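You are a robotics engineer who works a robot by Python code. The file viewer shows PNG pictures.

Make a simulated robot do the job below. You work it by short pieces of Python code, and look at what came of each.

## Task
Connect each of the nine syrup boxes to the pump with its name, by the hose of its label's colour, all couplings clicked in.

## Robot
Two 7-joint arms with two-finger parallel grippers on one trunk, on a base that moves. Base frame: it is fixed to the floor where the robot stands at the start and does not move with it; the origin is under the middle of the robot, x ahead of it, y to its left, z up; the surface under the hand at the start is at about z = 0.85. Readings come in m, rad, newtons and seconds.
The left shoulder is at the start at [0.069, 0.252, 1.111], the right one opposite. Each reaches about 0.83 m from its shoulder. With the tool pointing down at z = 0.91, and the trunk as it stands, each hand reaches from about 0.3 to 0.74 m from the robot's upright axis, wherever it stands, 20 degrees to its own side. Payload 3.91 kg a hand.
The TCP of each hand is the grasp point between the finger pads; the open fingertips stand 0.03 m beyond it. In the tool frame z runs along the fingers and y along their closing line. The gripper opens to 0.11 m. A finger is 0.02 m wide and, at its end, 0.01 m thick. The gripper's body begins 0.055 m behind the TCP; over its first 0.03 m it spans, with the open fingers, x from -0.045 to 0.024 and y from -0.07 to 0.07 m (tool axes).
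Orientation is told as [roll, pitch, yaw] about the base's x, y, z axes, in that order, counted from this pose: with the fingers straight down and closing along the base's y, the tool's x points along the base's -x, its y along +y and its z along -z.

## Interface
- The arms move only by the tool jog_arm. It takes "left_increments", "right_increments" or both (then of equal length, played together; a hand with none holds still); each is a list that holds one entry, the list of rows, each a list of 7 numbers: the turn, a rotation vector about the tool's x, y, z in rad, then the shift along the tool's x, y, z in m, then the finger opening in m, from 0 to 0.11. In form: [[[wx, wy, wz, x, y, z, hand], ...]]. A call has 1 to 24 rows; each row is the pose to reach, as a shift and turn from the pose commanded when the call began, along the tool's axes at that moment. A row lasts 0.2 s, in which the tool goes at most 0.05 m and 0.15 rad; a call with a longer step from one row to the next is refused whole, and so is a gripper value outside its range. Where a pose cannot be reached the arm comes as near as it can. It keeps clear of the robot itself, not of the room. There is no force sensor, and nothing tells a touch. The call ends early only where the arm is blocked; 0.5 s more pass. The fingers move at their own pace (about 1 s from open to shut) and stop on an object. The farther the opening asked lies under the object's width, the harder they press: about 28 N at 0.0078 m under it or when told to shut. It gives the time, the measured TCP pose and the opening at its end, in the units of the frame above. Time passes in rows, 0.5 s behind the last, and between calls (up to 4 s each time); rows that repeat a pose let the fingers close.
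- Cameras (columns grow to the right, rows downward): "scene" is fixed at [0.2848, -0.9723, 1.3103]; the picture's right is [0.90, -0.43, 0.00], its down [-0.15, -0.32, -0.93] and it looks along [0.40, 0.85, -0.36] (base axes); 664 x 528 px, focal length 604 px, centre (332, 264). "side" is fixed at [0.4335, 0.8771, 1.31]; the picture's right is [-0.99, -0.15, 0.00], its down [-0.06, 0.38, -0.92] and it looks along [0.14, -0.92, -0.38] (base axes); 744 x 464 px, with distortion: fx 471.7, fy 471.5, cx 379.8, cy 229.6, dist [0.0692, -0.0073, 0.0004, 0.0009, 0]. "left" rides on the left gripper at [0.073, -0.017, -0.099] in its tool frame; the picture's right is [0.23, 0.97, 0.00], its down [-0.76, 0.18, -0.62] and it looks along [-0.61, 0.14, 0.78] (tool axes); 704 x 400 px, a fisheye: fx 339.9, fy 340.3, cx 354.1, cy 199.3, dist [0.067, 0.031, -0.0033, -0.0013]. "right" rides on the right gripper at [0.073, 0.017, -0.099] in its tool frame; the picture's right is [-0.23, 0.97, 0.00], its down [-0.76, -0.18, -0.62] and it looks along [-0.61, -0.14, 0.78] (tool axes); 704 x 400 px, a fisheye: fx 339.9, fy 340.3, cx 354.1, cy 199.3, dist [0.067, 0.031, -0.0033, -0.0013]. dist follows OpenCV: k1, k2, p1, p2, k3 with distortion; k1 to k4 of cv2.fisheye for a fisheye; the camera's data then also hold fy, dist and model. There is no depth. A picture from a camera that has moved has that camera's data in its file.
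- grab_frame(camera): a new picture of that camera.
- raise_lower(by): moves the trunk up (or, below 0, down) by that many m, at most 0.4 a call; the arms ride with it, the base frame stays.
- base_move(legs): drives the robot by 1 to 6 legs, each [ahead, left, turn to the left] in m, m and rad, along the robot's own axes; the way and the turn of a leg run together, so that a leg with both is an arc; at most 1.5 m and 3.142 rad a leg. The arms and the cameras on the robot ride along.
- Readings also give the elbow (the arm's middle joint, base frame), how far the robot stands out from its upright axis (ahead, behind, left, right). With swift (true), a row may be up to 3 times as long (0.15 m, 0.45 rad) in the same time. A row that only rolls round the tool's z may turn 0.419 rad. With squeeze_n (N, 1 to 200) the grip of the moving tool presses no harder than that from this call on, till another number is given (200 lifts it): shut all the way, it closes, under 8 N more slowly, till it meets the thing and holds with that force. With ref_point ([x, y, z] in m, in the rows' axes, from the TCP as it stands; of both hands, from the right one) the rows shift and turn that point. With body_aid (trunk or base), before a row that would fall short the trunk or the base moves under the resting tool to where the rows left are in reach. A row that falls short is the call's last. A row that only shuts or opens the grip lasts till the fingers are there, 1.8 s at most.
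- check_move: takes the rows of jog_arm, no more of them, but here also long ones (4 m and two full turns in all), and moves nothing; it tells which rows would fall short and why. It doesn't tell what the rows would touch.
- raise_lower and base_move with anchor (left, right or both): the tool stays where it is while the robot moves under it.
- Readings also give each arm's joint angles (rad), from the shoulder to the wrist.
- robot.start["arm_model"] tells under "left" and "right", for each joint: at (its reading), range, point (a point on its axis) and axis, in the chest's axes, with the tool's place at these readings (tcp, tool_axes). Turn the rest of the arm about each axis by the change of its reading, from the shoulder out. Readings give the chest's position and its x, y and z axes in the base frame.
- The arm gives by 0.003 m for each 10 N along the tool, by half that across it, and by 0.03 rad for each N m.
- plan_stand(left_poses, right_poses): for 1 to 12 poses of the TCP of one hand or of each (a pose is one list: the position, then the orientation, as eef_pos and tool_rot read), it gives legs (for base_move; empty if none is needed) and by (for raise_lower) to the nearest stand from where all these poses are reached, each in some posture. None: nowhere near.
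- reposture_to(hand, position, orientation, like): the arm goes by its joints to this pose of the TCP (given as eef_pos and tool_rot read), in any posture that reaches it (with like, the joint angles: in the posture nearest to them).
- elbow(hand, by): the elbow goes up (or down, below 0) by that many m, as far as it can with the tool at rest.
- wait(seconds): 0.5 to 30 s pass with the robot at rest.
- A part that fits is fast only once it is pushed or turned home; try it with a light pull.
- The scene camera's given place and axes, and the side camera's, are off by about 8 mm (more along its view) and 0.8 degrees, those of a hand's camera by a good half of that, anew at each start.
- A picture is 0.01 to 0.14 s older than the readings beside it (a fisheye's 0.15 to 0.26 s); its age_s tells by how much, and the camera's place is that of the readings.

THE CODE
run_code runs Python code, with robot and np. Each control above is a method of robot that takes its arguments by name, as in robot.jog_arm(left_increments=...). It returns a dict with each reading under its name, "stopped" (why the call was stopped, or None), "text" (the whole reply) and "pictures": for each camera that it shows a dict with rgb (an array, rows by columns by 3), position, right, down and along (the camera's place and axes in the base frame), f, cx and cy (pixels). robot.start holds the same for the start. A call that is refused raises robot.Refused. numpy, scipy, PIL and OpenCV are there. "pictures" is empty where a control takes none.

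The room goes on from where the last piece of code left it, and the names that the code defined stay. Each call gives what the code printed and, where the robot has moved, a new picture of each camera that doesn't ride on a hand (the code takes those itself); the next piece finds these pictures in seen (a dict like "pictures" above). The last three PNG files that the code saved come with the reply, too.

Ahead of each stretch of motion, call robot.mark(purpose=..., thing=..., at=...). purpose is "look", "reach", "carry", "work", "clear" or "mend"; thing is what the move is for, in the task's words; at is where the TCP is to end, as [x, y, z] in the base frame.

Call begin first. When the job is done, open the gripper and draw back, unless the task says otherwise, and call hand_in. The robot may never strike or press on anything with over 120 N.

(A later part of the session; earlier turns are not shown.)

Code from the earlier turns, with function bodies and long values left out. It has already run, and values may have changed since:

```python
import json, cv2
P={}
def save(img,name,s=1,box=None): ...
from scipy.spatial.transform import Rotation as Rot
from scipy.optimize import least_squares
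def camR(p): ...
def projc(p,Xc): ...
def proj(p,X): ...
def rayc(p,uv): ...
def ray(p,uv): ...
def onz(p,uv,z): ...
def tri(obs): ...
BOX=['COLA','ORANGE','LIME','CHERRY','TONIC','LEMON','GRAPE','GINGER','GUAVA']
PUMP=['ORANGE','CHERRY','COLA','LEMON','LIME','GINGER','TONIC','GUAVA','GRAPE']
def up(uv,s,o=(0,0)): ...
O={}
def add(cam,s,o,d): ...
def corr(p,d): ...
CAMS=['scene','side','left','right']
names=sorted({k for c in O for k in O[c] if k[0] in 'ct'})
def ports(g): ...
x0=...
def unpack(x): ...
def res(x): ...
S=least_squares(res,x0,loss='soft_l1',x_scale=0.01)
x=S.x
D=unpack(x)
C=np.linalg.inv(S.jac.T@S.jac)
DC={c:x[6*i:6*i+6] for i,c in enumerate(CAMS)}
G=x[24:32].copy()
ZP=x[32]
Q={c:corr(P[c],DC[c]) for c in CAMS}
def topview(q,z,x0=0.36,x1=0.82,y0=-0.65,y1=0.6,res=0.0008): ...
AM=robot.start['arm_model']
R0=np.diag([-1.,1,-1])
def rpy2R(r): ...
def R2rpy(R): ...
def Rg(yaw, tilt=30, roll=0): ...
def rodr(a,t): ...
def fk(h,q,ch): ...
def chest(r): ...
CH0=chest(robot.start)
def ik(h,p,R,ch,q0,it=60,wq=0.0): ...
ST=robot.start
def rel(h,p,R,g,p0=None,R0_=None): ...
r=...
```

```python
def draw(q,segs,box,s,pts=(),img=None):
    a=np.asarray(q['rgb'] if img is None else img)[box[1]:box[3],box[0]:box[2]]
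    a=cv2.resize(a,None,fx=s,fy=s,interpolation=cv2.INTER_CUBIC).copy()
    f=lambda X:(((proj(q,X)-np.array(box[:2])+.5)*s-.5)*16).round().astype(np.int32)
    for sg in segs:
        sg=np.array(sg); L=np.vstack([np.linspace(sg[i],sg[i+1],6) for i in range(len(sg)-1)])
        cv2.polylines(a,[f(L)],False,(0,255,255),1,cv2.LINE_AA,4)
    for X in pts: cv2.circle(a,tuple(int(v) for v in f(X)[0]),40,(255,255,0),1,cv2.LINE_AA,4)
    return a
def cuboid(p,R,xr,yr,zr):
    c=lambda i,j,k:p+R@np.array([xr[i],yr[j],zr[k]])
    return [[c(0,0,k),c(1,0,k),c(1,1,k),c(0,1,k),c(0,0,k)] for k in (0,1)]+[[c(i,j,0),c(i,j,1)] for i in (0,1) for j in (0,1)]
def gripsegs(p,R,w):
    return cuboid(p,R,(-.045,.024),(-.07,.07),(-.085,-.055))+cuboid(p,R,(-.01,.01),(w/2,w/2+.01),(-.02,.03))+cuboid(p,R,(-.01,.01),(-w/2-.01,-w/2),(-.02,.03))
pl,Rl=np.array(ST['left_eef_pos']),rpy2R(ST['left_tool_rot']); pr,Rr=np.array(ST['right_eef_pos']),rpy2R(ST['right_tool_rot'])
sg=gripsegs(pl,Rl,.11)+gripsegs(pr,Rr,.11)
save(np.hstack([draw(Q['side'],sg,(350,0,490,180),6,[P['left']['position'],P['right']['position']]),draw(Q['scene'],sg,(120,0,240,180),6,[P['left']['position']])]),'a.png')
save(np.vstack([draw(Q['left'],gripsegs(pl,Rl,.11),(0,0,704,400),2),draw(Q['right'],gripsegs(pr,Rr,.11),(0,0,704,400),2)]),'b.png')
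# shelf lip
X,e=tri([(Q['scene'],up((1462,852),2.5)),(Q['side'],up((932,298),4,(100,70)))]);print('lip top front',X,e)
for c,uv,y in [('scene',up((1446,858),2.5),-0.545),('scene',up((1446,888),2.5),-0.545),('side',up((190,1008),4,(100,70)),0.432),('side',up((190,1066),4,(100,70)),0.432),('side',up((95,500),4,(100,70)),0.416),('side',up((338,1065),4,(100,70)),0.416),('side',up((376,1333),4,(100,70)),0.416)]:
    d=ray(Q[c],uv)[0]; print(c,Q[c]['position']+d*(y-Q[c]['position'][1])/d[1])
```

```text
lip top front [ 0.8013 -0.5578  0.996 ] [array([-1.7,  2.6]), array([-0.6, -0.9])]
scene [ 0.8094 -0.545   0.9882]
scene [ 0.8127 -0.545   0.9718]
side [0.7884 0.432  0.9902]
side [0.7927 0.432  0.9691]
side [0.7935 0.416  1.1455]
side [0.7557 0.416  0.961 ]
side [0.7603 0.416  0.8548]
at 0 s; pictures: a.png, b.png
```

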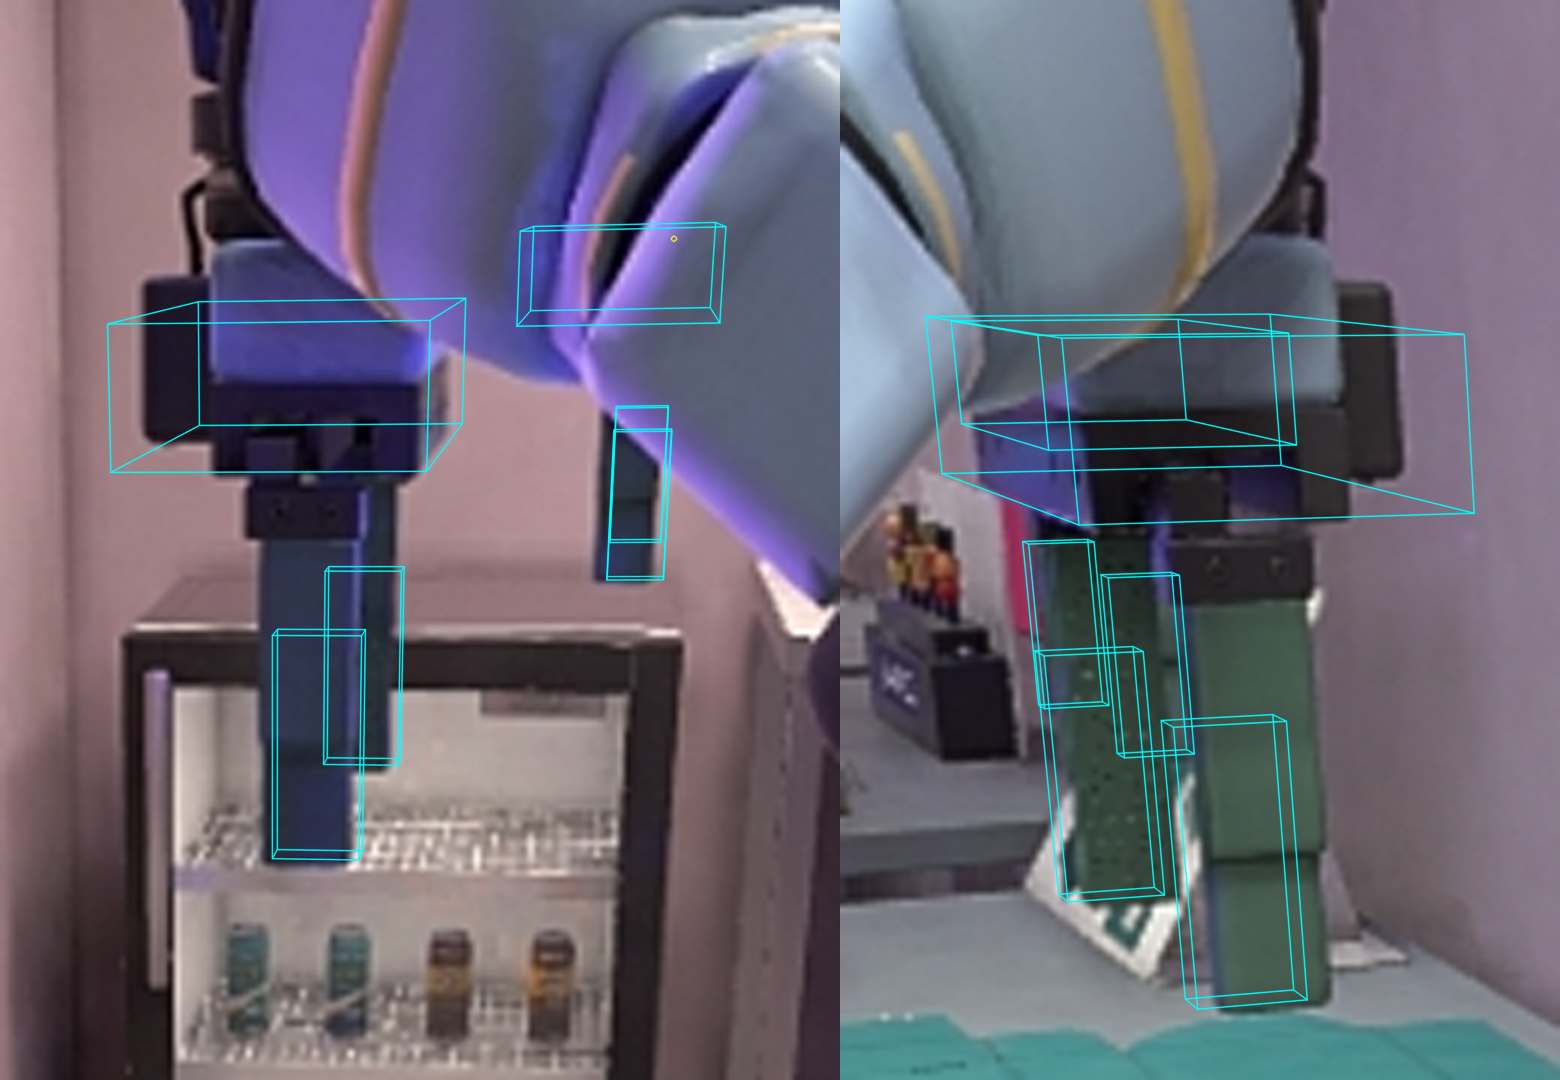

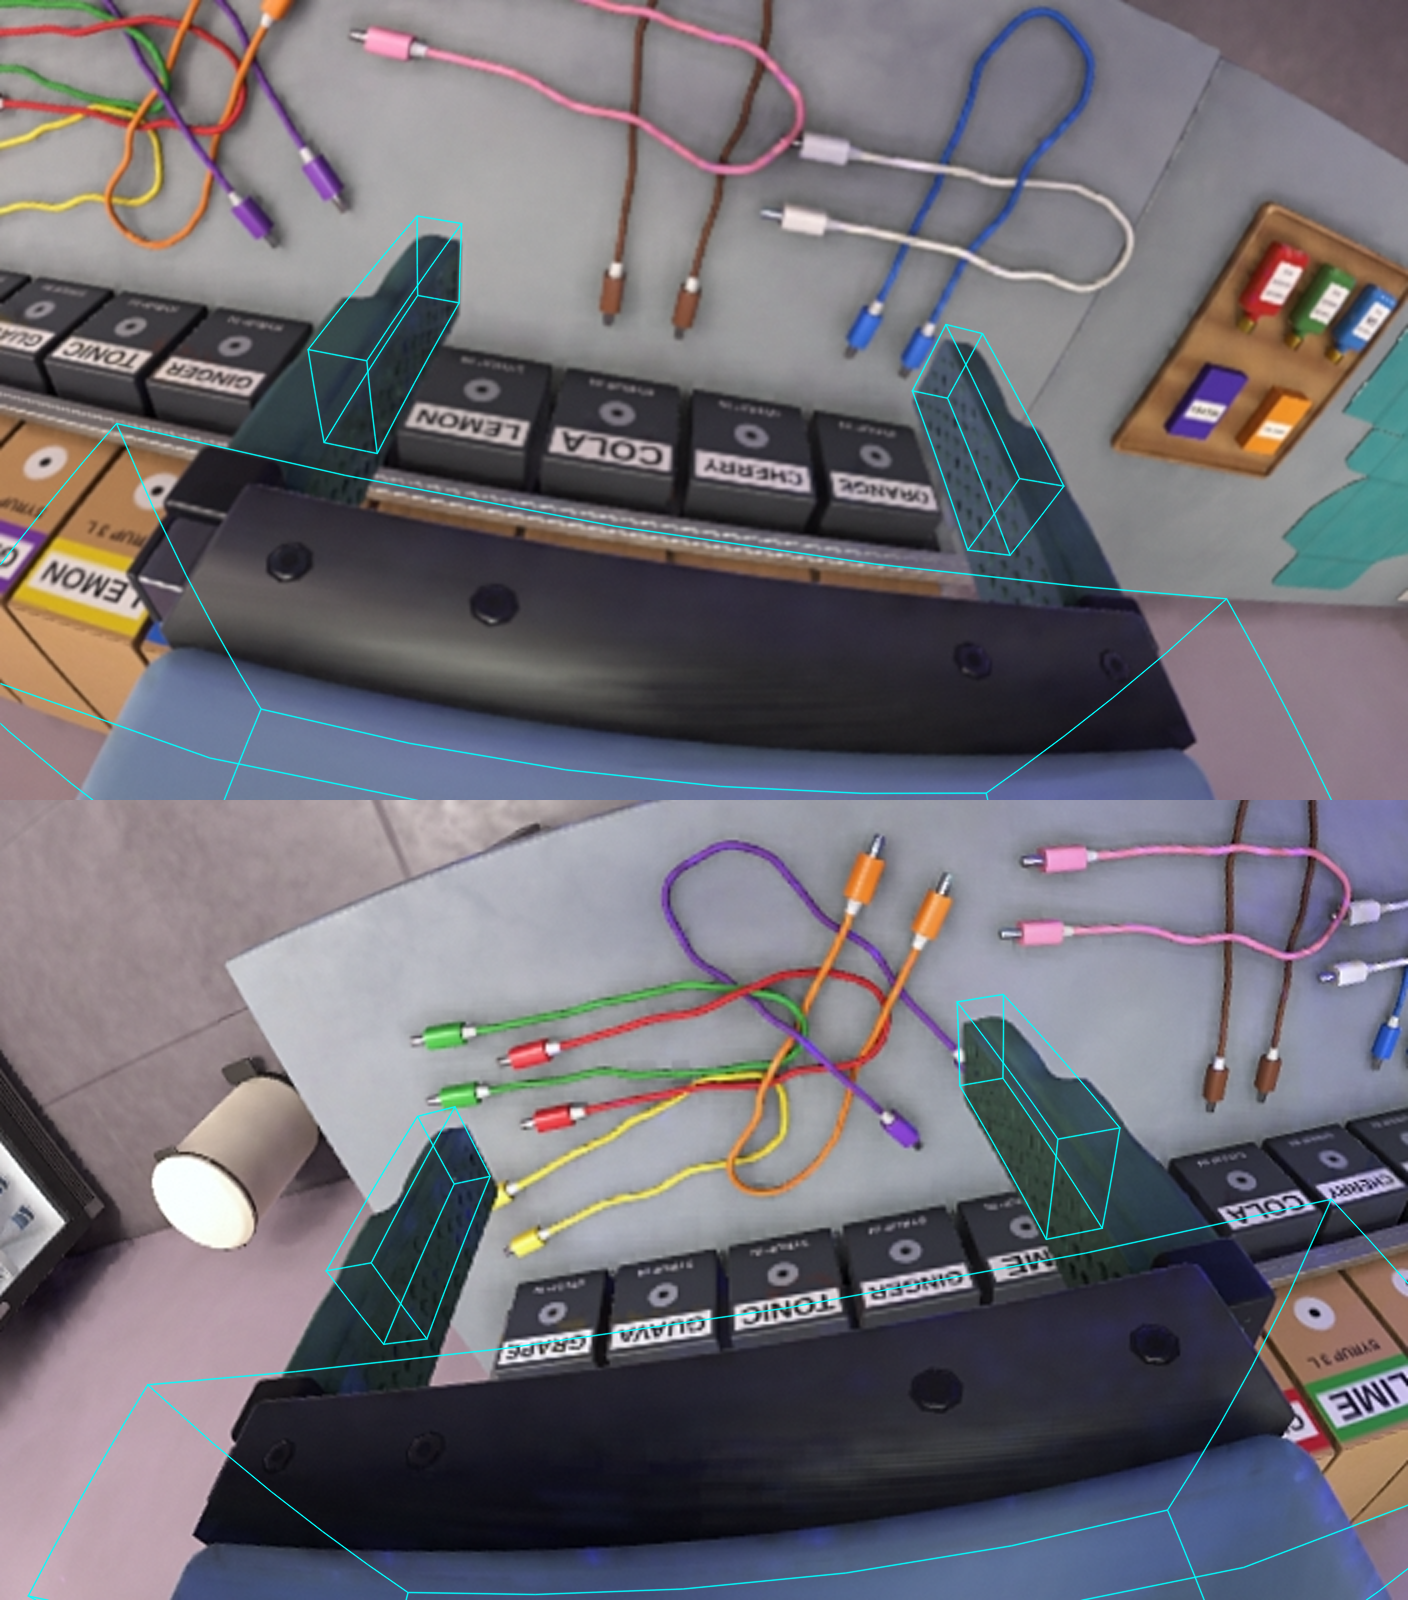

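```python
from scipy.special import erf
from scipy.ndimage import map_coordinates, gaussian_filter
YAW=G[2]; NRM=np.array([np.cos(YAW),np.sin(YAW),0]); LAT=np.array([-np.sin(YAW),np.cos(YAW),0]); UP=np.array([0,0,1.])
PORT={k:v.copy() for k,v in ports(G).items()}
def patch(q,X,half,res,a1=None,a2=None):
    a1=-LAT if a1 is None else a1; a2=-UP if a2 is None else a2
    t=np.arange(-half,half+res/2,res); A,B=np.meshgrid(t,t)
    uv=proj(q,X+A.reshape(-1,1)*a1+B.reshape(-1,1)*a2).astype(np.float32)
    im=cv2.remap(np.ascontiguousarray(q['rgb']),uv[:,0].reshape(A.shape),uv[:,1].reshape(A.shape),cv2.INTER_CUBIC)
    H,W=q['rgb'].shape[:2]; ok=((uv[:,0]>1)&(uv[:,0]<W-2)&(uv[:,1]>1)&(uv[:,1]<H-2)).reshape(A.shape)
    return im,ok,A,B
RO={'p':0.014,'b':0.017}; RI=0.0048
def findport(q,k,search=0.010,free=False):
    X=PORT[k]; Xc=(X-q['position'])@camR(q)
    if Xc[2]<0.02: return None
    ro=RO[k[0]]; res_=0.0005; half=ro+0.004+search
    im,ok,A,B=patch(q,X,half,res_)
    if ok.mean()<0.6: return None
    g=im[...,2].astype(np.float32)*.6+im[...,1]*.4; g=g.astype(np.float32)
    n=int((ro+0.004)/res_); t=np.arange(-n,n+1)*res_; r=np.hypot(*np.meshgrid(t,t))
    T=gaussian_filter(((r<ro)&(r>RI)).astype(np.float32),1.5)
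    M=cv2.matchTemplate(g,T,cv2.TM_CCOEFF_NORMED); _,sc,_,loc=cv2.minMaxLoc(M)
    a,b=A[0,loc[0]+n],B[loc[1]+n,0]
    # fit in the picture's own pixels
    c=X-a*LAT-b*UP; th=np.linspace(0,6.283,24); ring=proj(q,c+(ro+.005)*(np.cos(th)[:,None]*LAT+np.sin(th)[:,None]*UP))
    H,W=q['rgb'].shape[:2]
    if ring.min()<0 or ring[:,0].max()>W-1 or ring[:,1].max()>H-1: return None
    U,V=np.meshgrid(np.arange(int(ring[:,0].min()),int(ring[:,0].max())+1),np.arange(int(ring[:,1].min()),int(ring[:,1].max())+1))
    def toplane(u,v):
        d=ray(q,np.c_[u.ravel(),v.ravel()]); Y=q['position']+d*(((X-q['position'])@NRM)/(d@NRM))[:,None]-X; return np.c_[-Y@LAT,-Y@UP]
    ab=toplane(U,V); Ju=toplane(U+1,V)-ab; Jv=toplane(U,V+1)-ab
    m=np.hypot(ab[:,0]-a,ab[:,1]-b)<ro+.005
    if m.sum()<30: return None
    ab,Ju,Jv=ab[m],Ju[m],Jv[m]; px=q['rgb'][V.ravel()[m],U.ravel()[m]].astype(float); I=px[:,2]*.6+px[:,1]*.4
    def model(z):
        e=ab-z[:2]*1e-3; rr=np.linalg.norm(e,axis=1)+1e-9; nn=e/rr[:,None]; s=np.hypot((nn*Ju).sum(1),(nn*Jv).sum(1))*z[2]
        o=.5+.5*erf((z[6]*1e-3-rr)/s); i=.5+.5*erf((z[7]*1e-3-rr)/s)
        return z[3]*(1-o)+z[4]*(o-i)+z[5]*i
    rr=np.hypot(ab[:,0]-a,ab[:,1]-b)
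    z0=np.array([a*1e3,b*1e3,1.0,np.median(I[rr>ro+.001]),np.median(I[(rr<ro-.001)&(rr>RI+.001)]),20,ro*1e3,RI*1e3])
    w=1 if free else 40
    s=least_squares(lambda z:np.r_[model(z)-I,w*(z[6]-ro*1e3),w*(z[7]-RI*1e3),10*(z[2]-1),.1*(z[5]-20)],z0,loss='cauchy',f_scale=12)
    z=s.x; e=model(z)-I; con=z[4]-z[3]
    c=X-z[0]*1e-3*LAT-z[1]*1e-3*UP
    return dict(uv=proj(q,c)[0],X=c,ncc=sc,bad=np.mean(np.abs(e)>.3*abs(con)),con=con,z=z,n=m.sum())
for c in CAMS:
    for k in PORT:
        if k in O[c]:
            f=findport(Q[c],k,free=True)
            if f: print(c,k,np.round(f['uv']-O[c][k],2),'ncc %.2f bad %.2f n %d'%(f['ncc'],f['bad'],f['n']),np.round(f['z'],1))
save(np.hstack([draw(Q['side'],[],(385,110,425,150),16),draw(Q['scene'],[],(150,135,210,175),16)]),'a.png')
save(np.vstack([np.hstack([draw(Q['left'],[],(190,105,250,175),10),draw(Q['left'],[],(440,155,500,225),10)]),np.hstack([draw(Q['right'],[],(200,150,260,220),10),draw(Q['right'],[],(470,95,530,165),10)])]),'b.png')
```

```text
scene pORANGE [-0.19  0.13] ncc 0.91 bad 0.03 n 63 [ -2.1   0.6   0.3  62.7 129.3  72.4  13.3   5. ]
scene bCOLA [-0.35  0.17] ncc 0.94 bad 0.00 n 98 [ -1.8   0.2   0.4 100.2 179.6  58.6  17.2   4. ]
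scene pCHERRY [-0.22  0.17] ncc 0.95 bad 0.00 n 76 [ -1.8   0.3   0.3  67.4 136.8  77.7  13.5   5.4]
scene bORANGE [-0.4   0.21] ncc 0.96 bad 0.00 n 121 [ -1.5   0.    0.4 103.5 186.9  72.7  17.2   4.2]
scene pCOLA [-0.35  0.31] ncc 0.95 bad 0.01 n 96 [ -1.5   0.3   0.2  65.7 135.4  63.6  13.6   4.7]
scene bLIME [-0.39 -0.03] ncc 0.95 bad 0.00 n 148 [ -1.3   0.2   0.4 103.5 186.4  66.7  17.1   4.6]
scene pLEMON [-0.46  0.15] ncc 0.95 bad 0.01 n 118 [ -1.1   0.5   0.4  61.6 134.7  62.5  13.5   4.9]
scene bCHERRY [-0.06 -0.2 ] ncc 0.96 bad 0.00 n 181 [ -1.    0.    0.6 100.6 189.   48.5  17.1   4. ]
scene pLIME [-0.39 -0.26] ncc 0.97 bad 0.00 n 144 [ -1.    0.2   0.4  64.9 137.   51.   13.5   4.5]
scene bTONIC [-0.38 -0.51] ncc 0.96 bad 0.01 n 232 [ -0.9  -0.1   0.4 104.6 193.5  61.8  17.1   4.5]
scene pGINGER [-0.38 -0.35] ncc 0.98 bad 0.00 n 190 [ -0.9   0.1   0.5  61.9 137.3  46.4  13.5   4.4]
scene bLEMON [ 0.14 -0.09] ncc 0.97 bad 0.01 n 293 [ -0.8  -0.    0.6 103.7 195.   40.6  17.1   4.1]
scene pTONIC [0.01 0.28] ncc 0.98 bad 0.00 n 245 [ -0.6   0.1   0.4  60.5 142.7  46.   13.5   4.5]
scene bGRAPE [ 0.03 -0.32] ncc 0.97 bad 0.00 n 393 [ -0.9   0.    0.6 103.1 196.4  37.4  17.1   4.4]
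scene pGUAVA [-0.34 -0.03] ncc 0.97 bad 0.02 n 331 [ -0.5   0.    0.4  58.7 146.   39.7  13.6   4.1]
scene bGINGER [-0.2  -0.31] ncc 0.96 bad 0.00 n 535 [ -0.8  -0.1   0.6 103.9 197.5  25.9  17.1   4.3]
scene pGRAPE [-0.58  0.06] ncc 0.97 bad 0.00 n 461 [ -0.5  -0.1   0.4  60.9 144.3  39.4  13.5   4.4]
scene bGUAVA [-0.04 -0.4 ] ncc 0.96 bad 0.01 n 775 [  7.1  -0.2   0.7 107.1 203.3  22.3  17.1   4.4]
side pORANGE [0.09 0.02] ncc 0.96 bad 0.02 n 283 [  0.4   0.1   0.5  56.  120.8  37.4  13.3   4.3]
side bCOLA [-0.11 -0.16] ncc 0.96 bad 0.00 n 522 [ -0.2  -0.    0.7  87.9 167.   30.8  17.    4.6]
side pCHERRY [ 0.24 -0.01] ncc 0.97 bad 0.01 n 184 [  0.3  -0.    0.4  60.8 126.8  49.2  13.5   4.5]
side bORANGE [-0.1   0.04] ncc 0.95 bad 0.00 n 329 [ -0.4  -0.1   0.6  93.9 177.6  26.7  17.    4.6]
side pCOLA [0.13 0.15] ncc 0.96 bad 0.00 n 128 [  0.5  -0.2   0.4  67.2 127.4  61.2  13.4   4.8]
side bLIME [-0.12 -0.1 ] ncc 0.96 bad 0.00 n 226 [ -0.6  -0.3   0.7  92.9 174.5  28.8  17.    4.3]
side pLEMON [-0.09  0.04] ncc 0.95 bad 0.00 n 92 [ -0.   -0.4   0.6  71.4 130.   57.   13.4   4.5]
side bCHERRY [-0.2   0.03] ncc 0.95 bad 0.01 n 155 [ -0.8  -0.3   0.5  92.5 173.6  30.7  17.1   4.2]
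side pLIME [-0.26 -0.03] ncc 0.91 bad 0.00 n 69 [  0.   -0.4   0.3  79.7 137.9  86.2  12.8   5.3]
side bTONIC [-0.21 -0.04] ncc 0.92 bad 0.00 n 116 [ -1.   -0.5   0.6  98.8 175.1  17.5  16.6   4.1]
side pGINGER [-0.09 -0.38] ncc 0.93 bad 0.05 n 55 [ -0.2  -0.6   0.4  86.1 141.   13.2  13.1   1.1]
side bLEMON [-0.1 -0.1] ncc 0.93 bad 0.01 n 92 [ -2.2  -0.8   0.4 101.8 183.7  58.9  16.7   4.1]
side pTONIC [-0.16 -1.03] ncc 0.81 bad 0.00 n 43 [ -0.5  -0.5   0.3  89.9 152.7  75.6  13.5   4.3]
side bGRAPE [-0.14 -0.11] ncc 0.90 bad 0.01 n 68 [ -1.5  -0.6   0.3 108.5 190.5  96.3  16.7   5.7]
side pGUAVA [-0.06 -1.55] ncc 0.77 bad 0.00 n 33 [ -1.1  -1.1   0.6  96.8 159.2 105.9  12.    2.2]
side bGINGER [-0.26  0.12] ncc 0.90 bad 0.00 n 56 [ -2.2  -0.8   0.5 110.9 193.9  43.8  17.3   3.8]
side pGRAPE [-0.12 -1.37] ncc 0.73 bad 0.00 n 30 [ -1.5   1.1   0.8  72.4 147.6  56.1  14.1  -2.8]
side bGUAVA [-0.19 -0.16] ncc 0.84 bad 0.00 n 44 [  2.3  -1.5   0.4 119.2 203.1  25.8  15.5   2.9]
left pORANGE [-0.32  0.31] ncc 0.97 bad 0.00 n 254 [  0.5  -0.5   1.2  50.1 122.4  40.5  13.4   4.3]
left pCHERRY [-0.08  0.1 ] ncc 0.97 bad 0.00 n 289 [  0.4  -0.1   1.2  51.9 127.8  41.3  13.5   4.4]
left pCOLA [-0.55 -0.12] ncc 0.98 bad 0.00 n 312 [  0.5   0.    1.3  50.5 122.5  34.3  13.6   4.2]
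left pLEMON [-0.26 -0.27] ncc 0.97 bad 0.00 n 304 [  0.6   0.2   1.2  51.6 119.7  35.1  13.4   4.1]
left pGINGER [ 0.26 -0.32] ncc 0.97 bad 0.00 n 245 [  1.2   0.7   1.1  57.5 130.8  46.7  13.5   4.2]
left bLEMON [-0.2 -0.2] ncc 0.74 bad 0.17 n 513 [  0.2  -0.2   1.3  97.7 183.4  18.4  16.9   4. ]
left pTONIC [-0.46 -0.4 ] ncc 0.97 bad 0.00 n 206 [  1.6   0.9   1.   61.2 137.6  50.3  13.6   4.2]
left bGRAPE [-0.04 -0.08] ncc 0.96 bad 0.00 n 419 [  0.2   0.    1.3 101.9 192.2  24.7  17.1   4. ]
left pGUAVA [-1.84 -0.47] ncc 0.95 bad 0.00 n 170 [  2.    1.4   1.1  66.6 144.9  63.8  13.5   4.1]
right pCHERRY [ 0.42 -0.08] ncc 0.96 bad 0.00 n 180 [ -0.8   0.6   0.9  58.7 139.2  30.1  13.3   4. ]
right pCOLA [0.13 0.01] ncc 0.97 bad 0.00 n 211 [ -0.5   0.3   0.7  54.8 131.6  33.   13.4   4.5]
right bLIME [ 0.07 -0.15] ncc 0.95 bad 0.00 n 414 [ -0.8  -0.2   1.   98.1 187.4   8.5  17.    4.3]
right pLIME [ 0.57 -0.27] ncc 0.86 bad 0.08 n 270 [  0.2   0.4   0.8  55.3 129.6  34.5  13.2   4.4]
right pGINGER [-0.4  -0.25] ncc 0.97 bad 0.00 n 281 [  0.    0.2   1.   55.9 139.5  32.1  13.4   4.4]
right pTONIC [-0.36  0.25] ncc 0.97 bad 0.00 n 275 [  0.    0.2   1.   55.7 143.   25.7  13.3   4.3]
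right pGUAVA [-0.08  0.2 ] ncc 0.96 bad 0.00 n 255 [ -0.    0.1   1.   61.  154.8  31.2  13.3   4.3]
right pGRAPE [0.03 0.23] ncc 0.97 bad 0.00 n 219 [  0.    0.1   1.1  61.6 161.2  42.2  13.3   4.5]
at 0 s; pictures: a.png, b.png
```

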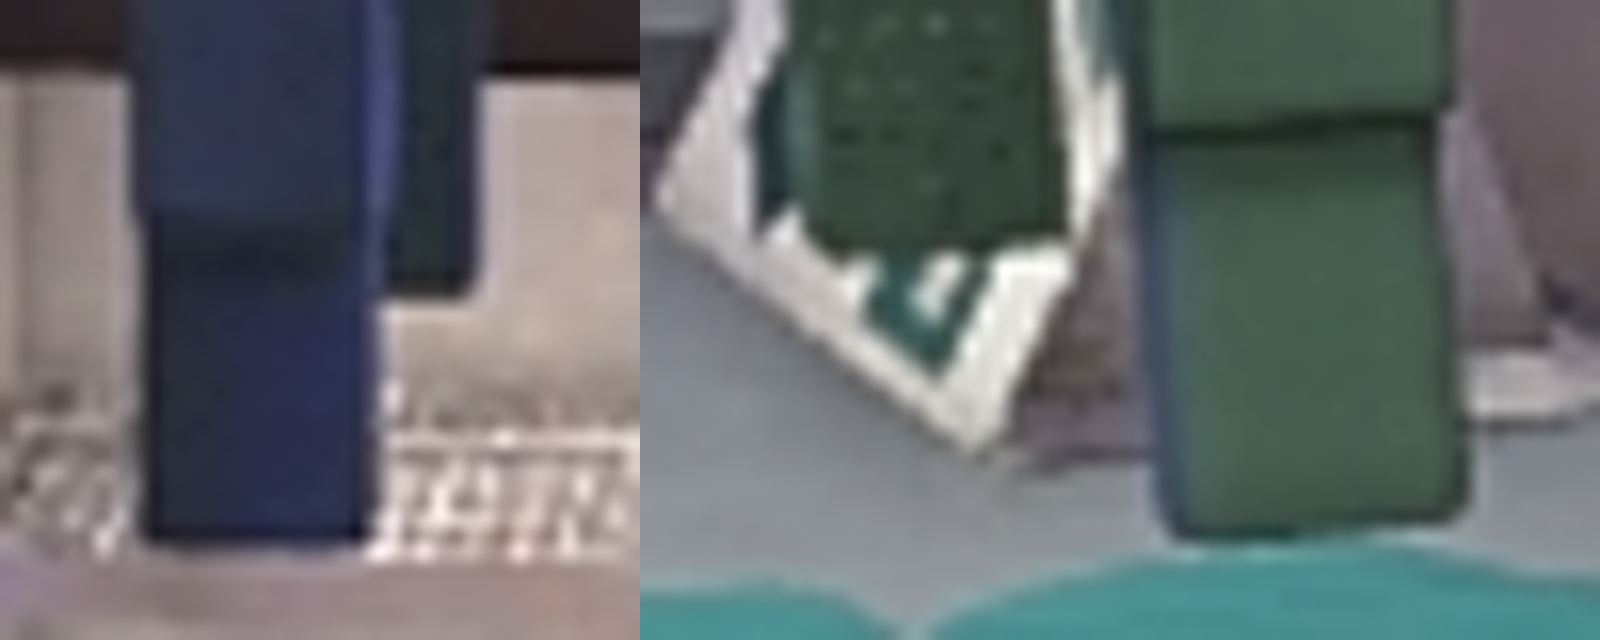

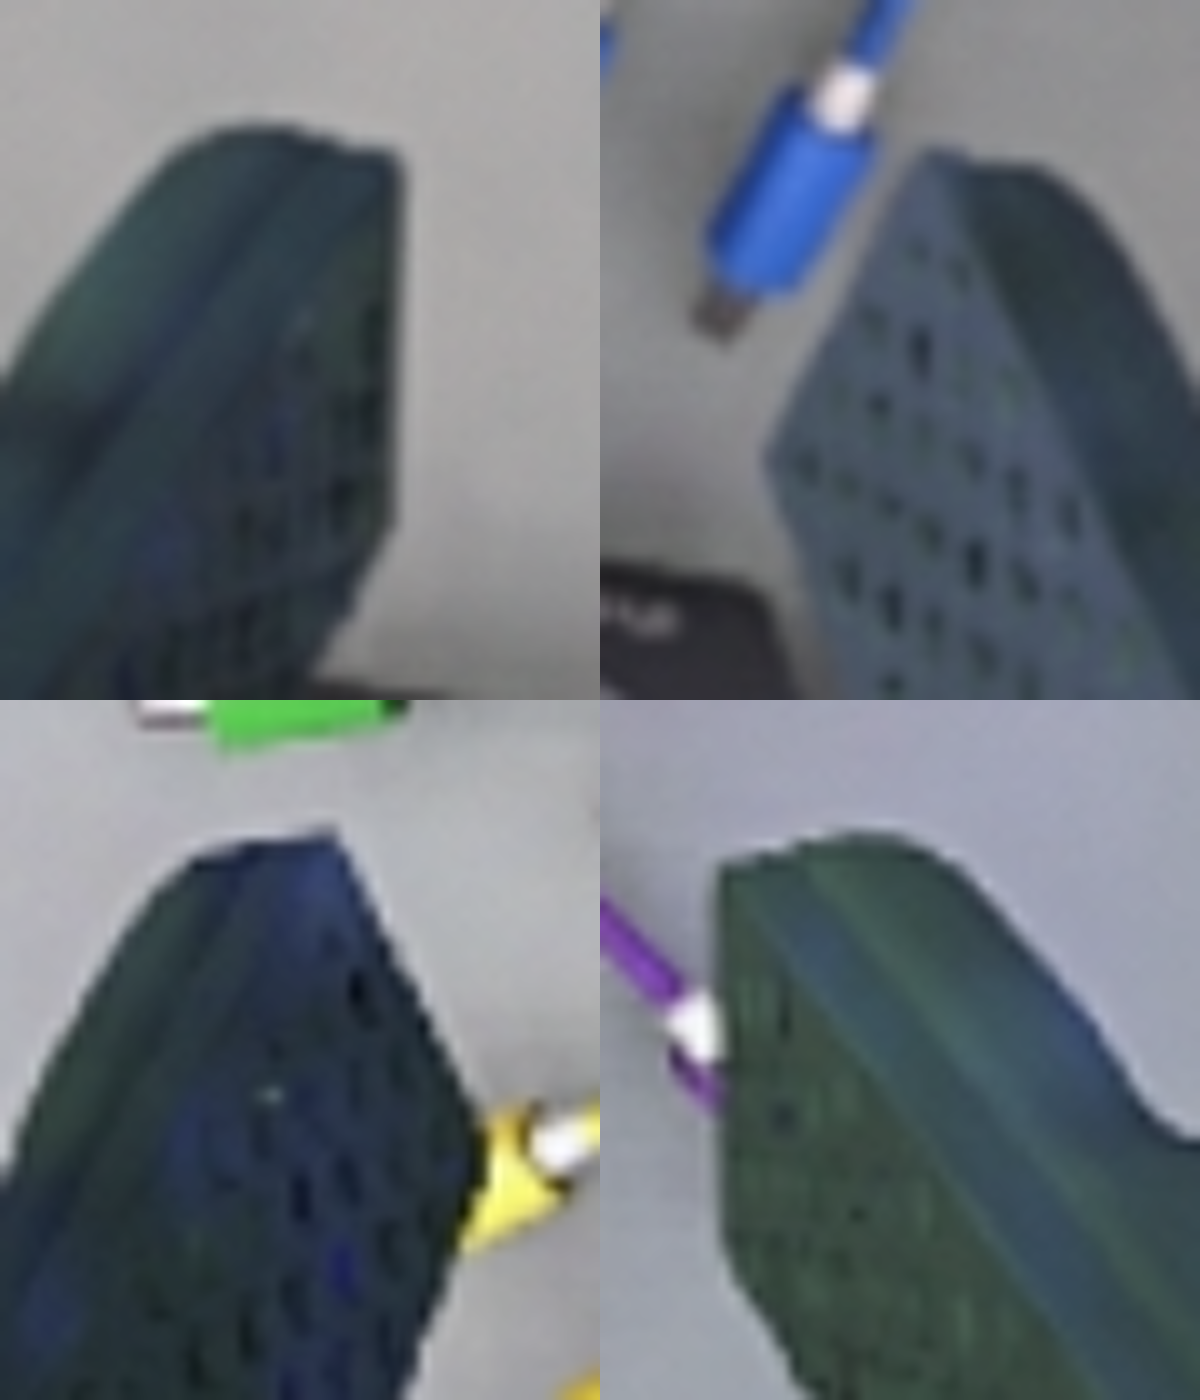

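```python
for c in ['left','right','left']:
    r=robot.grab_frame(camera=c); p=r['pictures'][c]
    print({k:v for k,v in r.items() if k not in('pictures','text')})
    print(p['position'],camR(p).T.round(4).tolist())
    R=rpy2R(ST[c+'_tool_rot']); print(R.T@(p['position']-ST[c+'_eef_pos']),(R.T@camR(p)).T)
print(r['text'])
print(robot.start['text'][:3000])
```

```text
{'stopped': None, 'taken': ''}
[0.4263 0.1485 1.299 ] [[-0.228, 0.9737, 0.0001], [0.7606, 0.1781, 0.6243], [0.6079, 0.1424, -0.7812]]
[ 0.0748 -0.0158 -0.0986] [[ 0.2271  0.9739  0.0009]
 [-0.7608  0.1779 -0.6242]
 [-0.608   0.141   0.7813]]
{'stopped': None, 'taken': ''}
[ 0.3564 -0.237   1.3122] [[0.227, 0.9739, -0.001], [0.7609, -0.1767, 0.6243], [0.6078, -0.1425, -0.7812]]
[ 0.0727  0.0172 -0.0997] [[-0.227   0.9739  0.001 ]
 [-0.7609 -0.1767 -0.6243]
 [-0.6078 -0.1425  0.7812]]
{'stopped': None, 'taken': ''}
[0.4263 0.1485 1.299 ] [[-0.228, 0.9737, 0.0001], [0.7606, 0.1781, 0.6243], [0.6079, 0.1424, -0.7812]]
[ 0.0748 -0.0158 -0.0986] [[ 0.2271  0.9739  0.0009]
 [-0.7608  0.1779 -0.6242]
 [-0.608   0.141   0.7813]]
taken
clock: 0.0
left_eef_pos: [0.5011, 0.1645, 1.2004]
left_tool_rot: [0.001, 0.0, 0.001]
left_grip_width: 0.11
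left_joint angles: [2.529, 0.508, -1.382, 1.436, 1.943, -2.011, 1.052]
left_elbow: [0.3411, 0.3895, 1.2498]
right_eef_pos: [0.4291, -0.2542, 1.2125]
right_tool_rot: [0.0, 0.0, 0.0]
right_grip_width: 0.1102
right_joint angles: [2.7, 0.819, -1.492, 1.719, 2.112, -2.011, 1.04]
right_elbow: [0.2669, -0.4725, 1.2593]
trunk travel left (down, up): [-0.375, 0.139]
robot x, y, heading: [0.0039, 0.0011, -0.002]
stands out: [0.551, 0.3, 0.462, 0.544]
chest position: [0.0518, 0.0007, 1.1209]
chest axes: [[0.8749, 0.0, -0.4843], [0.0, 1.0, 0.0], [0.4843, 0.0, 0.8749]]
at 0 s; pictures: none, as the robot has not moved
```

```python
RO={'p':0.0135,'b':0.0171}; RI=0.0043
def orth(M): u,s,vt=np.linalg.svd(M); return u@vt
HE0={h:(np.array([.073,-s*.017,-.099]),orth(np.array([[s*.227,.9739,0],[-.7608,s*.1773,-.6243],[-.608,s*.1417,.7812]]).T)) for h,s in (('left',1),('right',-1))}
def rv(v): return Rot.from_rotvec(v).as_matrix()
def lg(R): return Rot.from_matrix(R).as_rotvec()
def setcam(p,pos,R):
    q=dict(p); q['position']=pos; q['right'],q['down'],q['along']=R.T; return q
def toolfrom(h,p,st):
    t,Rc=HE0[h]; R1=camR(p)@Rc.T; R2=rpy2R(st[h+'_tool_rot']); R=orth(R1+R2)
    return (p['position']-R@t+np.array(st[h+'_eef_pos']))/2,R
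def handcam(h,p,pos,R,d=None):
    t,Rc=HE0[h]; return corr(setcam(p,pos+R@t,R@Rc),DC[h] if d is None else d)
VIEWS=[]
def mkview(c,p,st,obs):
    v=dict(cam=c,p=p,obs=dict(obs),dp=np.zeros(6))
    if c in HE0: v['pos'],v['R']=toolfrom(c,p,st); v['w']=st[c+'_grip_width']
    return v
def vpose(v,dp=None):
    dp=v['dp'] if dp is None else dp; return v['pos']+dp[:3],rv(dp[3:])@v['R']
def vcam(v,d=None,dp=None):
    c=v['cam']; d=DC[c] if d is None else d
    return handcam(c,v['p'],*vpose(v,dp),d) if c in HE0 else corr(v['p'],d)
def portobs(q,search=0.008,minn=60):
    o={}
    for k in PORT:
        uv=proj(q,PORT[k])[0]
        if not(0<uv[0]<q['rgb'].shape[1] and 0<uv[1]<q['rgb'].shape[0]): continue
        try: f=findport(q,k,search)
        except Exception as e: f=None
        if f and f['ncc']>.86 and f['bad']<.05 and f['n']>=minn and f['con']>30: o[k]=f['uv']
    return o
for c in CAMS:
    o={k:u for k,u in O[c].items() if k[0] in 'ct' and not any(s in k for s in('red','purple1','white'))}
    o.update(portobs(Q[c],0.010)); VIEWS.append(mkview(c,P[c],ST,o)); print(c,[k for k in o if k[0] in 'pb'])
PAD={'left':[(up((402,152),10,(190,105)),1,-1,.11),(up((395,525),10,(190,105)),-1,-1,.11),(up((325,148),10,(440,155)),1,1,.11),(up((165,462),10,(440,155)),-1,1,.11)],
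     'right':[(up((335,128),10,(200,150)),1,-1,.11),(up((487,435),10,(200,150)),-1,-1,.11),(up((118,165),10,(470,95)),1,1,.11),(up((124,555),10,(470,95)),-1,1,.11)]}
FIX=[('side',up((258,546),16,(385,110)),VIEWS[2]['pos']+VIEWS[2]['R']@[0,.058,.03]),('side',up((625,582),6,(350,0)),VIEWS[3]['pos']+VIEWS[3]['R']@[0,.058,.03]),
     ('scene',up((1315-640,538),16,(150,135)),VIEWS[3]['pos']+VIEWS[3]['R']@[0,-.061,.03]),('scene',up((940-640,250),16,(150,135)),VIEWS[3]['pos']+VIEWS[3]['R']@[0,.056,.03])]
TIE={k:D[k][:2].copy() for k in names if any(k in v['obs'] for v in VIEWS)}
PK=list(PORT); DEV={k:np.zeros(3) for k in PK}; PADG=np.array([.009,.03,0.])
from scipy.sparse import lil_matrix
def ba(verbose=True):
    global G,ZP,PADG,YAW,NRM,LAT
    tk=list(TIE); hv=[v for v in VIEWS if v['cam'] in HE0]
    x0=np.r_[np.concatenate([DC[c] for c in CAMS]),G,ZP,PADG,np.concatenate([DEV[k] for k in PK]),np.concatenate([TIE[k] for k in tk]),np.concatenate([v['dp'] for v in hv])]
    i1=36; i2=i1+54; i3=i2+2*len(tk)
    def pts(x):
        Dd=ports(x[24:32])
        for i,k in enumerate(PK): Dd[k]=Dd[k]+x[i1+3*i:i1+3*i+3]
        for i,k in enumerate(tk): Dd[k]=np.r_[x[i2+2*i:i2+2*i+2],x[32]]
        return Dd
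    def vres(v,x,Dd,j):
        i=CAMS.index(v['cam']); dp=x[i3+6*j:i3+6*j+6] if j is not None else None
        ks=list(v['obs'])
        if not ks: return np.zeros(0)
        e=proj(vcam(v,x[6*i:6*i+6],dp),np.array([Dd[k] for k in ks]))-np.array([v['obs'][k] for k in ks])
        return (e*np.array([1/.2 if k[0] in 'pb' else 1/.7 for k in ks])[:,None]).ravel()
    js=[];j=0
    for v in VIEWS:
        js.append(j if v['cam'] in HE0 else None); j+=v['cam'] in HE0
    def f(x,parts=False):
        Dd=pts(x); r=[vres(v,x,Dd,j) for v,j in zip(VIEWS,js)]; e=[]
        for i,c in enumerate(CAMS):
            s=1 if i<2 else .6; e+=list(x[6*i:6*i+3]/(np.array([.005,.005,.008])*s))+list(x[6*i+3:6*i+6]/(.009*s))
        for h in PAD:
            i=CAMS.index(h); q=handcam(h,P[h],np.zeros(3),np.eye(3),x[6*i:6*i+6])
            for uv,sx,sy,w in PAD[h]: e+=list((proj(q,[sx*x[33],sy*(w/2+x[35]),x[34]])[0]-uv)/.7)
        e+=[(x[33]-.009)/.001,(x[34]-.0295)/.0008,x[35]/.001]
        for c,uv,X in FIX:
            i=CAMS.index(c); e+=list((proj(corr(P[c],x[6*i:6*i+6]),X)[0]-uv)/1.0)
        r.append(np.array(e))
        r.append(np.concatenate([x[i1+3*i:i1+3*i+3]/(np.array([.0005,.01,.0003]) if k=='bGUAVA' else np.array([.0003,.0005,.0002])) for i,k in enumerate(PK)]))
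        r.append((x[i3:].reshape(-1,6)/np.array([.0005]*3+[.0007]*3)).ravel())
        return r if parts else np.concatenate(r)
    r=f(x0,True); n=sum(map(len,r)); Sp=lil_matrix((n,len(x0)),dtype=int); o=0
    for v,j,rr in zip(VIEWS,js,r):
        i=CAMS.index(v['cam']); Sp[o:o+len(rr),6*i:6*i+6]=1; Sp[o:o+len(rr),24:33]=1
        if j is not None: Sp[o:o+len(rr),i3+6*j:i3+6*j+6]=1
        for m,k in enumerate(v['obs']):
            if k in PK: a=i1+3*PK.index(k); Sp[o+2*m:o+2*m+2,a:a+3]=1
            else: a=i2+2*tk.index(k); Sp[o+2*m:o+2*m+2,a:a+2]=1
        o+=len(rr)
    Sp[o:o+len(r[-3]),:36]=1; o+=len(r[-3])
    for m in range(54): Sp[o+m,i1+m]=1
    o+=54
    for m in range(6*len(hv)): Sp[o+m,i3+m]=1
    from scipy.optimize._numdiff import approx_derivative, group_columns
    Sp=Sp.tocsr(); grp=group_columns(Sp); x=x0.copy()
    for it in range(5):
        e=f(x); J=approx_derivative(f,x,method='2-point',abs_step=1e-6,f0=e,sparsity=(Sp,grp)).toarray()
        w=1/np.sqrt(np.sqrt(1+(e/2)**2)); Jw=J*w[:,None]; Hh=Jw.T@Jw; dx=-np.linalg.solve(Hh,Jw.T@(e*w)); x=x+dx
        if np.abs(dx).max()<2e-5: break
    for i,c in enumerate(CAMS): DC[c]=x[6*i:6*i+6]
    G=x[24:32];ZP=x[32];PADG=x[33:36]; Dd=pts(x)
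    for i,k in enumerate(PK): DEV[k]=x[i1+3*i:i1+3*i+3]; PORT[k]=Dd[k]
    for k in tk: TIE[k]=Dd[k][:2]
    for j,v in enumerate(hv): v['dp']=x[i3+6*j:i3+6*j+6]
    YAW=G[2]; NRM=np.array([np.cos(YAW),np.sin(YAW),0]); LAT=np.array([-np.sin(YAW),np.cos(YAW),0])
    if verbose:
        sd=np.sqrt(np.diag(np.linalg.inv(Hh))); r=f(x,True)
        print('cams',(x[:24]*1e3).reshape(4,6).round(1).tolist()); print('sd hand',(sd[12:24]*1e3).round(1)); print('G',G,'ZP %.4f +- %.4f'%(ZP,sd[32]),'pad',PADG,'sdG',(sd[24:32]*1e3).round(1))
        print('rms',[round(float(np.sqrt(np.mean(a**2))),1) for a in r if len(a)])
        return r
import time; t=time.time(); r=ba(); print(time.time()-t); print(r[-3][24:].round(1)); print({k:(DEV[k]*1e3).round(1).tolist() for k in PK})
```

```text
scene ['pORANGE', 'bCOLA', 'pCHERRY', 'bORANGE', 'pCOLA', 'bLIME', 'pLEMON', 'bCHERRY', 'pLIME', 'bTONIC', 'pGINGER', 'bLEMON', 'pTONIC', 'bGRAPE', 'pGUAVA', 'bGINGER', 'pGRAPE', 'bGUAVA']
side ['pORANGE', 'bCOLA', 'pCHERRY', 'bORANGE', 'pCOLA', 'bLIME', 'pLEMON', 'bCHERRY', 'pLIME', 'bTONIC', 'bLEMON', 'bGRAPE']
left ['pORANGE', 'pCHERRY', 'pCOLA', 'pLEMON', 'pGINGER', 'pTONIC', 'bGRAPE', 'pGUAVA']
right ['pCHERRY', 'pCOLA', 'bLIME', 'pGINGER', 'pTONIC', 'pGUAVA', 'pGRAPE']
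cams [[-3.3, -6.8, -10.0, 0.5, 13.6, 2.7], [0.3, -2.2, -0.2, -2.9, -1.3, 9.2], [1.3, -4.7, -5.1, -0.1, -1.0, -3.9], [-0.8, -2.2, -0.4, -2.4, 0.2, -0.6]]
sd hand [0.3 0.6 1.  2.7 1.7 1.3 0.3 0.6 1.  2.3 1.6 1.3]
G [ 0.7635 -0.0574  0.0174  0.106   0.9021  0.0342  1.0322 -0.0001] ZP 0.8606 +- 0.0011 pad [0.0095 0.0291 0.0006] sdG [1.2 0.7 1.6 0.3 1.1 0.3 1.  0.4]
rms [0.6, 0.4, 0.3, 0.5, 0.6, 0.2, 0.3]
0.42321252822875977
[ 0.5  0.1 -0.  -0.5 -0.4  0.6 -0.1 -0.4 -0.9 -0.5  0.6  1.4 -0.1  0.   0.3 -0.8  0.5 -0.5  0.6  0.1 -0.2 -0.2  0.1 -0.6 -0.8  0.5  0. ]
{'pORANGE': [0.1, -0.1, 0.0], 'bCOLA': [-0.1, -0.1, 0.0], 'pCHERRY': [0.0, 0.0, 0.0], 'bORANGE': [-0.0, 0.0, 0.0], 'pCOLA': [-0.0, 0.0, 0.1], 'bLIME': [-0.0, 0.1, 0.0], 'pLEMON': [0.0, 0.1, -0.0], 'bCHERRY': [0.0, 0.0, -0.0], 'pLIME': [-0.0, -0.0, 0.0], 'bTONIC': [0.0, -0.0, 0.0], 'pGINGER': [-0.0, 0.0, -0.0], 'bLEMON': [0.1, 0.1, -0.0], 'pTONIC': [-0.0, -0.0, -0.0], 'bGRAPE': [-0.0, -0.0, -0.0], 'pGUAVA': [-0.0, 0.0, -0.1], 'bGINGER': [-0.0, -0.1, -0.0], 'pGRAPE': [-0.0, -0.0, -0.0], 'bGUAVA': [0.0, -8.0, 0.0]}
at 0 s; pictures: none, as the robot has not moved
```

```python
CMD={h:[vpose(VIEWS[2+i])[0].copy(),R0.copy(),0.11] for i,h in enumerate(['left','right'])}
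def meas(h): return np.array(ST[h+'_eef_pos']),rpy2R(ST[h+'_tool_rot'])
def plan(h,wps,v=0.036,w=0.11,blend=0.04,vend=None,start=None):
    # wps: (pos,R,grip); returns smooth, eased list of poses, one per row
    p0,Ra,g0=CMD[h] if start is None else start
    W=[(np.array(p0),Ra,g0)]
    for x in wps: W.append((W[-1][0] if x[0] is None else np.array(x[0],float),W[-1][1] if x[1] is None else x[1],W[-1][2] if len(x)<3 or x[2] is None else x[2]))
    def mix(a,b,t): return (a[0]+(b[0]-a[0])*t,a[1]@rv(lg(a[1].T@b[1])*t),a[2]+(b[2]-a[2])*t)
    def dist(a,b): return max(np.linalg.norm(a[0]-b[0])/v,np.linalg.norm(lg(a[1].T@b[1]))/w,1e-6)
    pts=[W[0]]; cur=W[0]
    for i in range(1,len(W)):
        if i<len(W)-1:
            t1=min(.5,blend/v/dist(W[i-1],W[i])); t2=min(.5,blend/v/dist(W[i],W[i+1]))
            a=mix(W[i],W[i-1],t1); b=mix(W[i],W[i+1],t2)
            pts+=[mix(cur,a,t) for t in np.linspace(0,1,12)[1:]]
            pts+=[mix(mix(a,W[i],t),mix(W[i],b,t),t) for t in np.linspace(0,1,10)[1:]]; cur=b
        else: pts+=[mix(cur,W[i],t) for t in np.linspace(0,1,12)[1:]]
    s=np.r_[0,np.cumsum([dist(a,b) for a,b in zip(pts,pts[1:])])]; L=s[-1]
    n=int(np.ceil(L+1.6)) if L>0.25 else 1
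    vel=np.minimum(1,np.minimum((np.arange(n)+1)/2.,(n-np.arange(n))/2.5)); u=np.cumsum(vel); u=u/u[-1]*L
    out=[]
    for x in u:
        i=min(np.searchsorted(s,x-1e-9),len(s)-1); i=max(i,1); out.append(mix(pts[i-1],pts[i],(x-s[i-1])/(s[i]-s[i-1])))
    out[-1]=W[-1]; return out
def rows(h,L,base=None):
    p0,Ra,_=CMD[h] if base is None else base
    return [[float(x) for x in np.r_[lg(Ra.T@R),Ra.T@(p-p0),np.clip(g,0,.11)]] for p,R,g in L]
def status(r,hs=('left','right')):
    for h in hs:
        p,R=meas(h); print(h,'at',p,'rot',np.degrees(ST[h+'_tool_rot']).round(1),'err mm',((p-CMD[h][0])*1e3).round(1),'deg',np.degrees(lg(R@CMD[h][1].T)).round(2),'grip',ST[h+'_grip_width'],'elbow',np.round(ST[h+'_elbow'],2),'q',np.round(ST[h+'_joint angles'],2))
    if r['stopped']: print('STOPPED',r['stopped'])
def play(d,quiet=False,**kw):
    global ST
    n=max(len(L) for L in d.values()); d={h:L+[L[-1]]*(n-len(L)) for h,L in d.items()}
    k=int(np.ceil(n/24)); m=int(np.ceil(n/k))
    for i in range(0,n,m):
        r=robot.jog_arm(**{h+'_increments':[rows(h,L[i:i+m])] for h,L in d.items()},**kw); ST=r
        for h,L in d.items(): CMD[h]=list(L[i:i+m][-1])
        if r['stopped']:
            print(r['text']); status(r,d)
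            for h in d: CMD[h][0],CMD[h][1]=meas(h)
            raise RuntimeError('stopped')
    if not quiet: status(r,d)
    return r
def chk(h,L):
    idx=np.unique(np.linspace(0,len(L)-1,min(24,len(L))).round().astype(int))
    return robot.check_move(**{h+'_increments':[rows(h,[L[i] for i in idx])]})['text']
def go(h,wps,quiet=False,**kw):
    L=plan(h,wps,**kw); t=chk(h,L)
    if 'short' in t and 'no row' not in t.lower() and 'none' not in t.lower(): print('CHECK:',t); raise RuntimeError('unreachable')
    return play({h:L},quiet)
def look(h,keep=True):
    p=robot.grab_frame(camera=h)['pictures'][h]; v=mkview(h,p,ST,{})
    v['obs']=portobs(vcam(v))
    if keep and len(v['obs'])>=2: VIEWS.append(v)
    return v
def fixed(c): return corr(robot.grab_frame(camera=c)['pictures'][c],DC[c])
TILT=30; SB=0.014; DZ=-0.002
def grasp_pose(F,yaw,pitch=0,tilt=TILT,sb=SB,dz=DZ):
    a=np.array([np.cos(np.radians(yaw))*np.cos(np.radians(pitch)),np.sin(np.radians(yaw))*np.cos(np.radians(pitch)),np.sin(np.radians(pitch))])
    R=Rg(yaw,tilt+pitch); return F-a*sb+UP*dz-R[:,2]*.03,R
def fromtie(n):
    c,t=TIE['c'+n],TIE['t'+n]; a=(t-c)/np.linalg.norm(t-c); return np.r_[(c+t)/2+a*0.010,ZP],np.degrees(np.arctan2(a[1],a[0]))
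F,yw=fromtie('brown1'); pg,Rgp=grasp_pose(F,yw); print(F,yw,pg)
L=plan('left',[(pg+[-.055,0,.15],Rgp,.06)]); print(len(L),chk('left',L))
robot.mark(purpose='reach',thing='brown hose coupling',at=pg.tolist())
play({'left':L})
v=look('left'); print(list(v['obs'])); r=ba()
save(v['p']['rgb'],'a.png',2)
```

```text
[0.6951 0.1346 0.8606] 1.5116520875145234 [0.6662 0.1338 0.8845]
8 every row is in reach
left at [0.613  0.1324 1.0311] rot [  0.2 -30.    1.3] err mm [ 1.8 -1.4 -3.4] deg [ 0.2   0.04 -0.14] grip 0.0604 elbow [0.36 0.4  1.19] q [ 2.37  0.53 -1.71  1.68  1.34 -1.35  1.21]
['pORANGE', 'pCHERRY', 'pCOLA', 'pLEMON', 'pLIME', 'bTONIC', 'pGINGER', 'bLEMON']
cams [[-1.7, -6.3, -13.5, 0.6, 13.3, 2.1], [1.0, -1.5, -3.2, -2.8, -2.5, 10.2], [1.1, -4.3, -6.3, -0.0, 0.7, -6.0], [-0.7, -1.9, -1.3, -3.1, -0.7, -0.9]]
sd hand [0.3 0.6 0.8 2.4 1.4 1.  0.3 0.6 0.9 2.1 1.4 1.2]
G [ 0.7649 -0.0575  0.0181  0.1063  0.9014  0.0342  1.032   0.0001] ZP 0.8597 +- 0.0008 pad [0.0095 0.0285 0.0008] sdG [1.  0.5 1.4 0.2 0.8 0.3 0.7 0.3]
rms [0.6, 0.4, 0.3, 0.5, 0.3, 0.7, 0.2, 0.8]
at 2 s; pictures: scene, side, a.png
```

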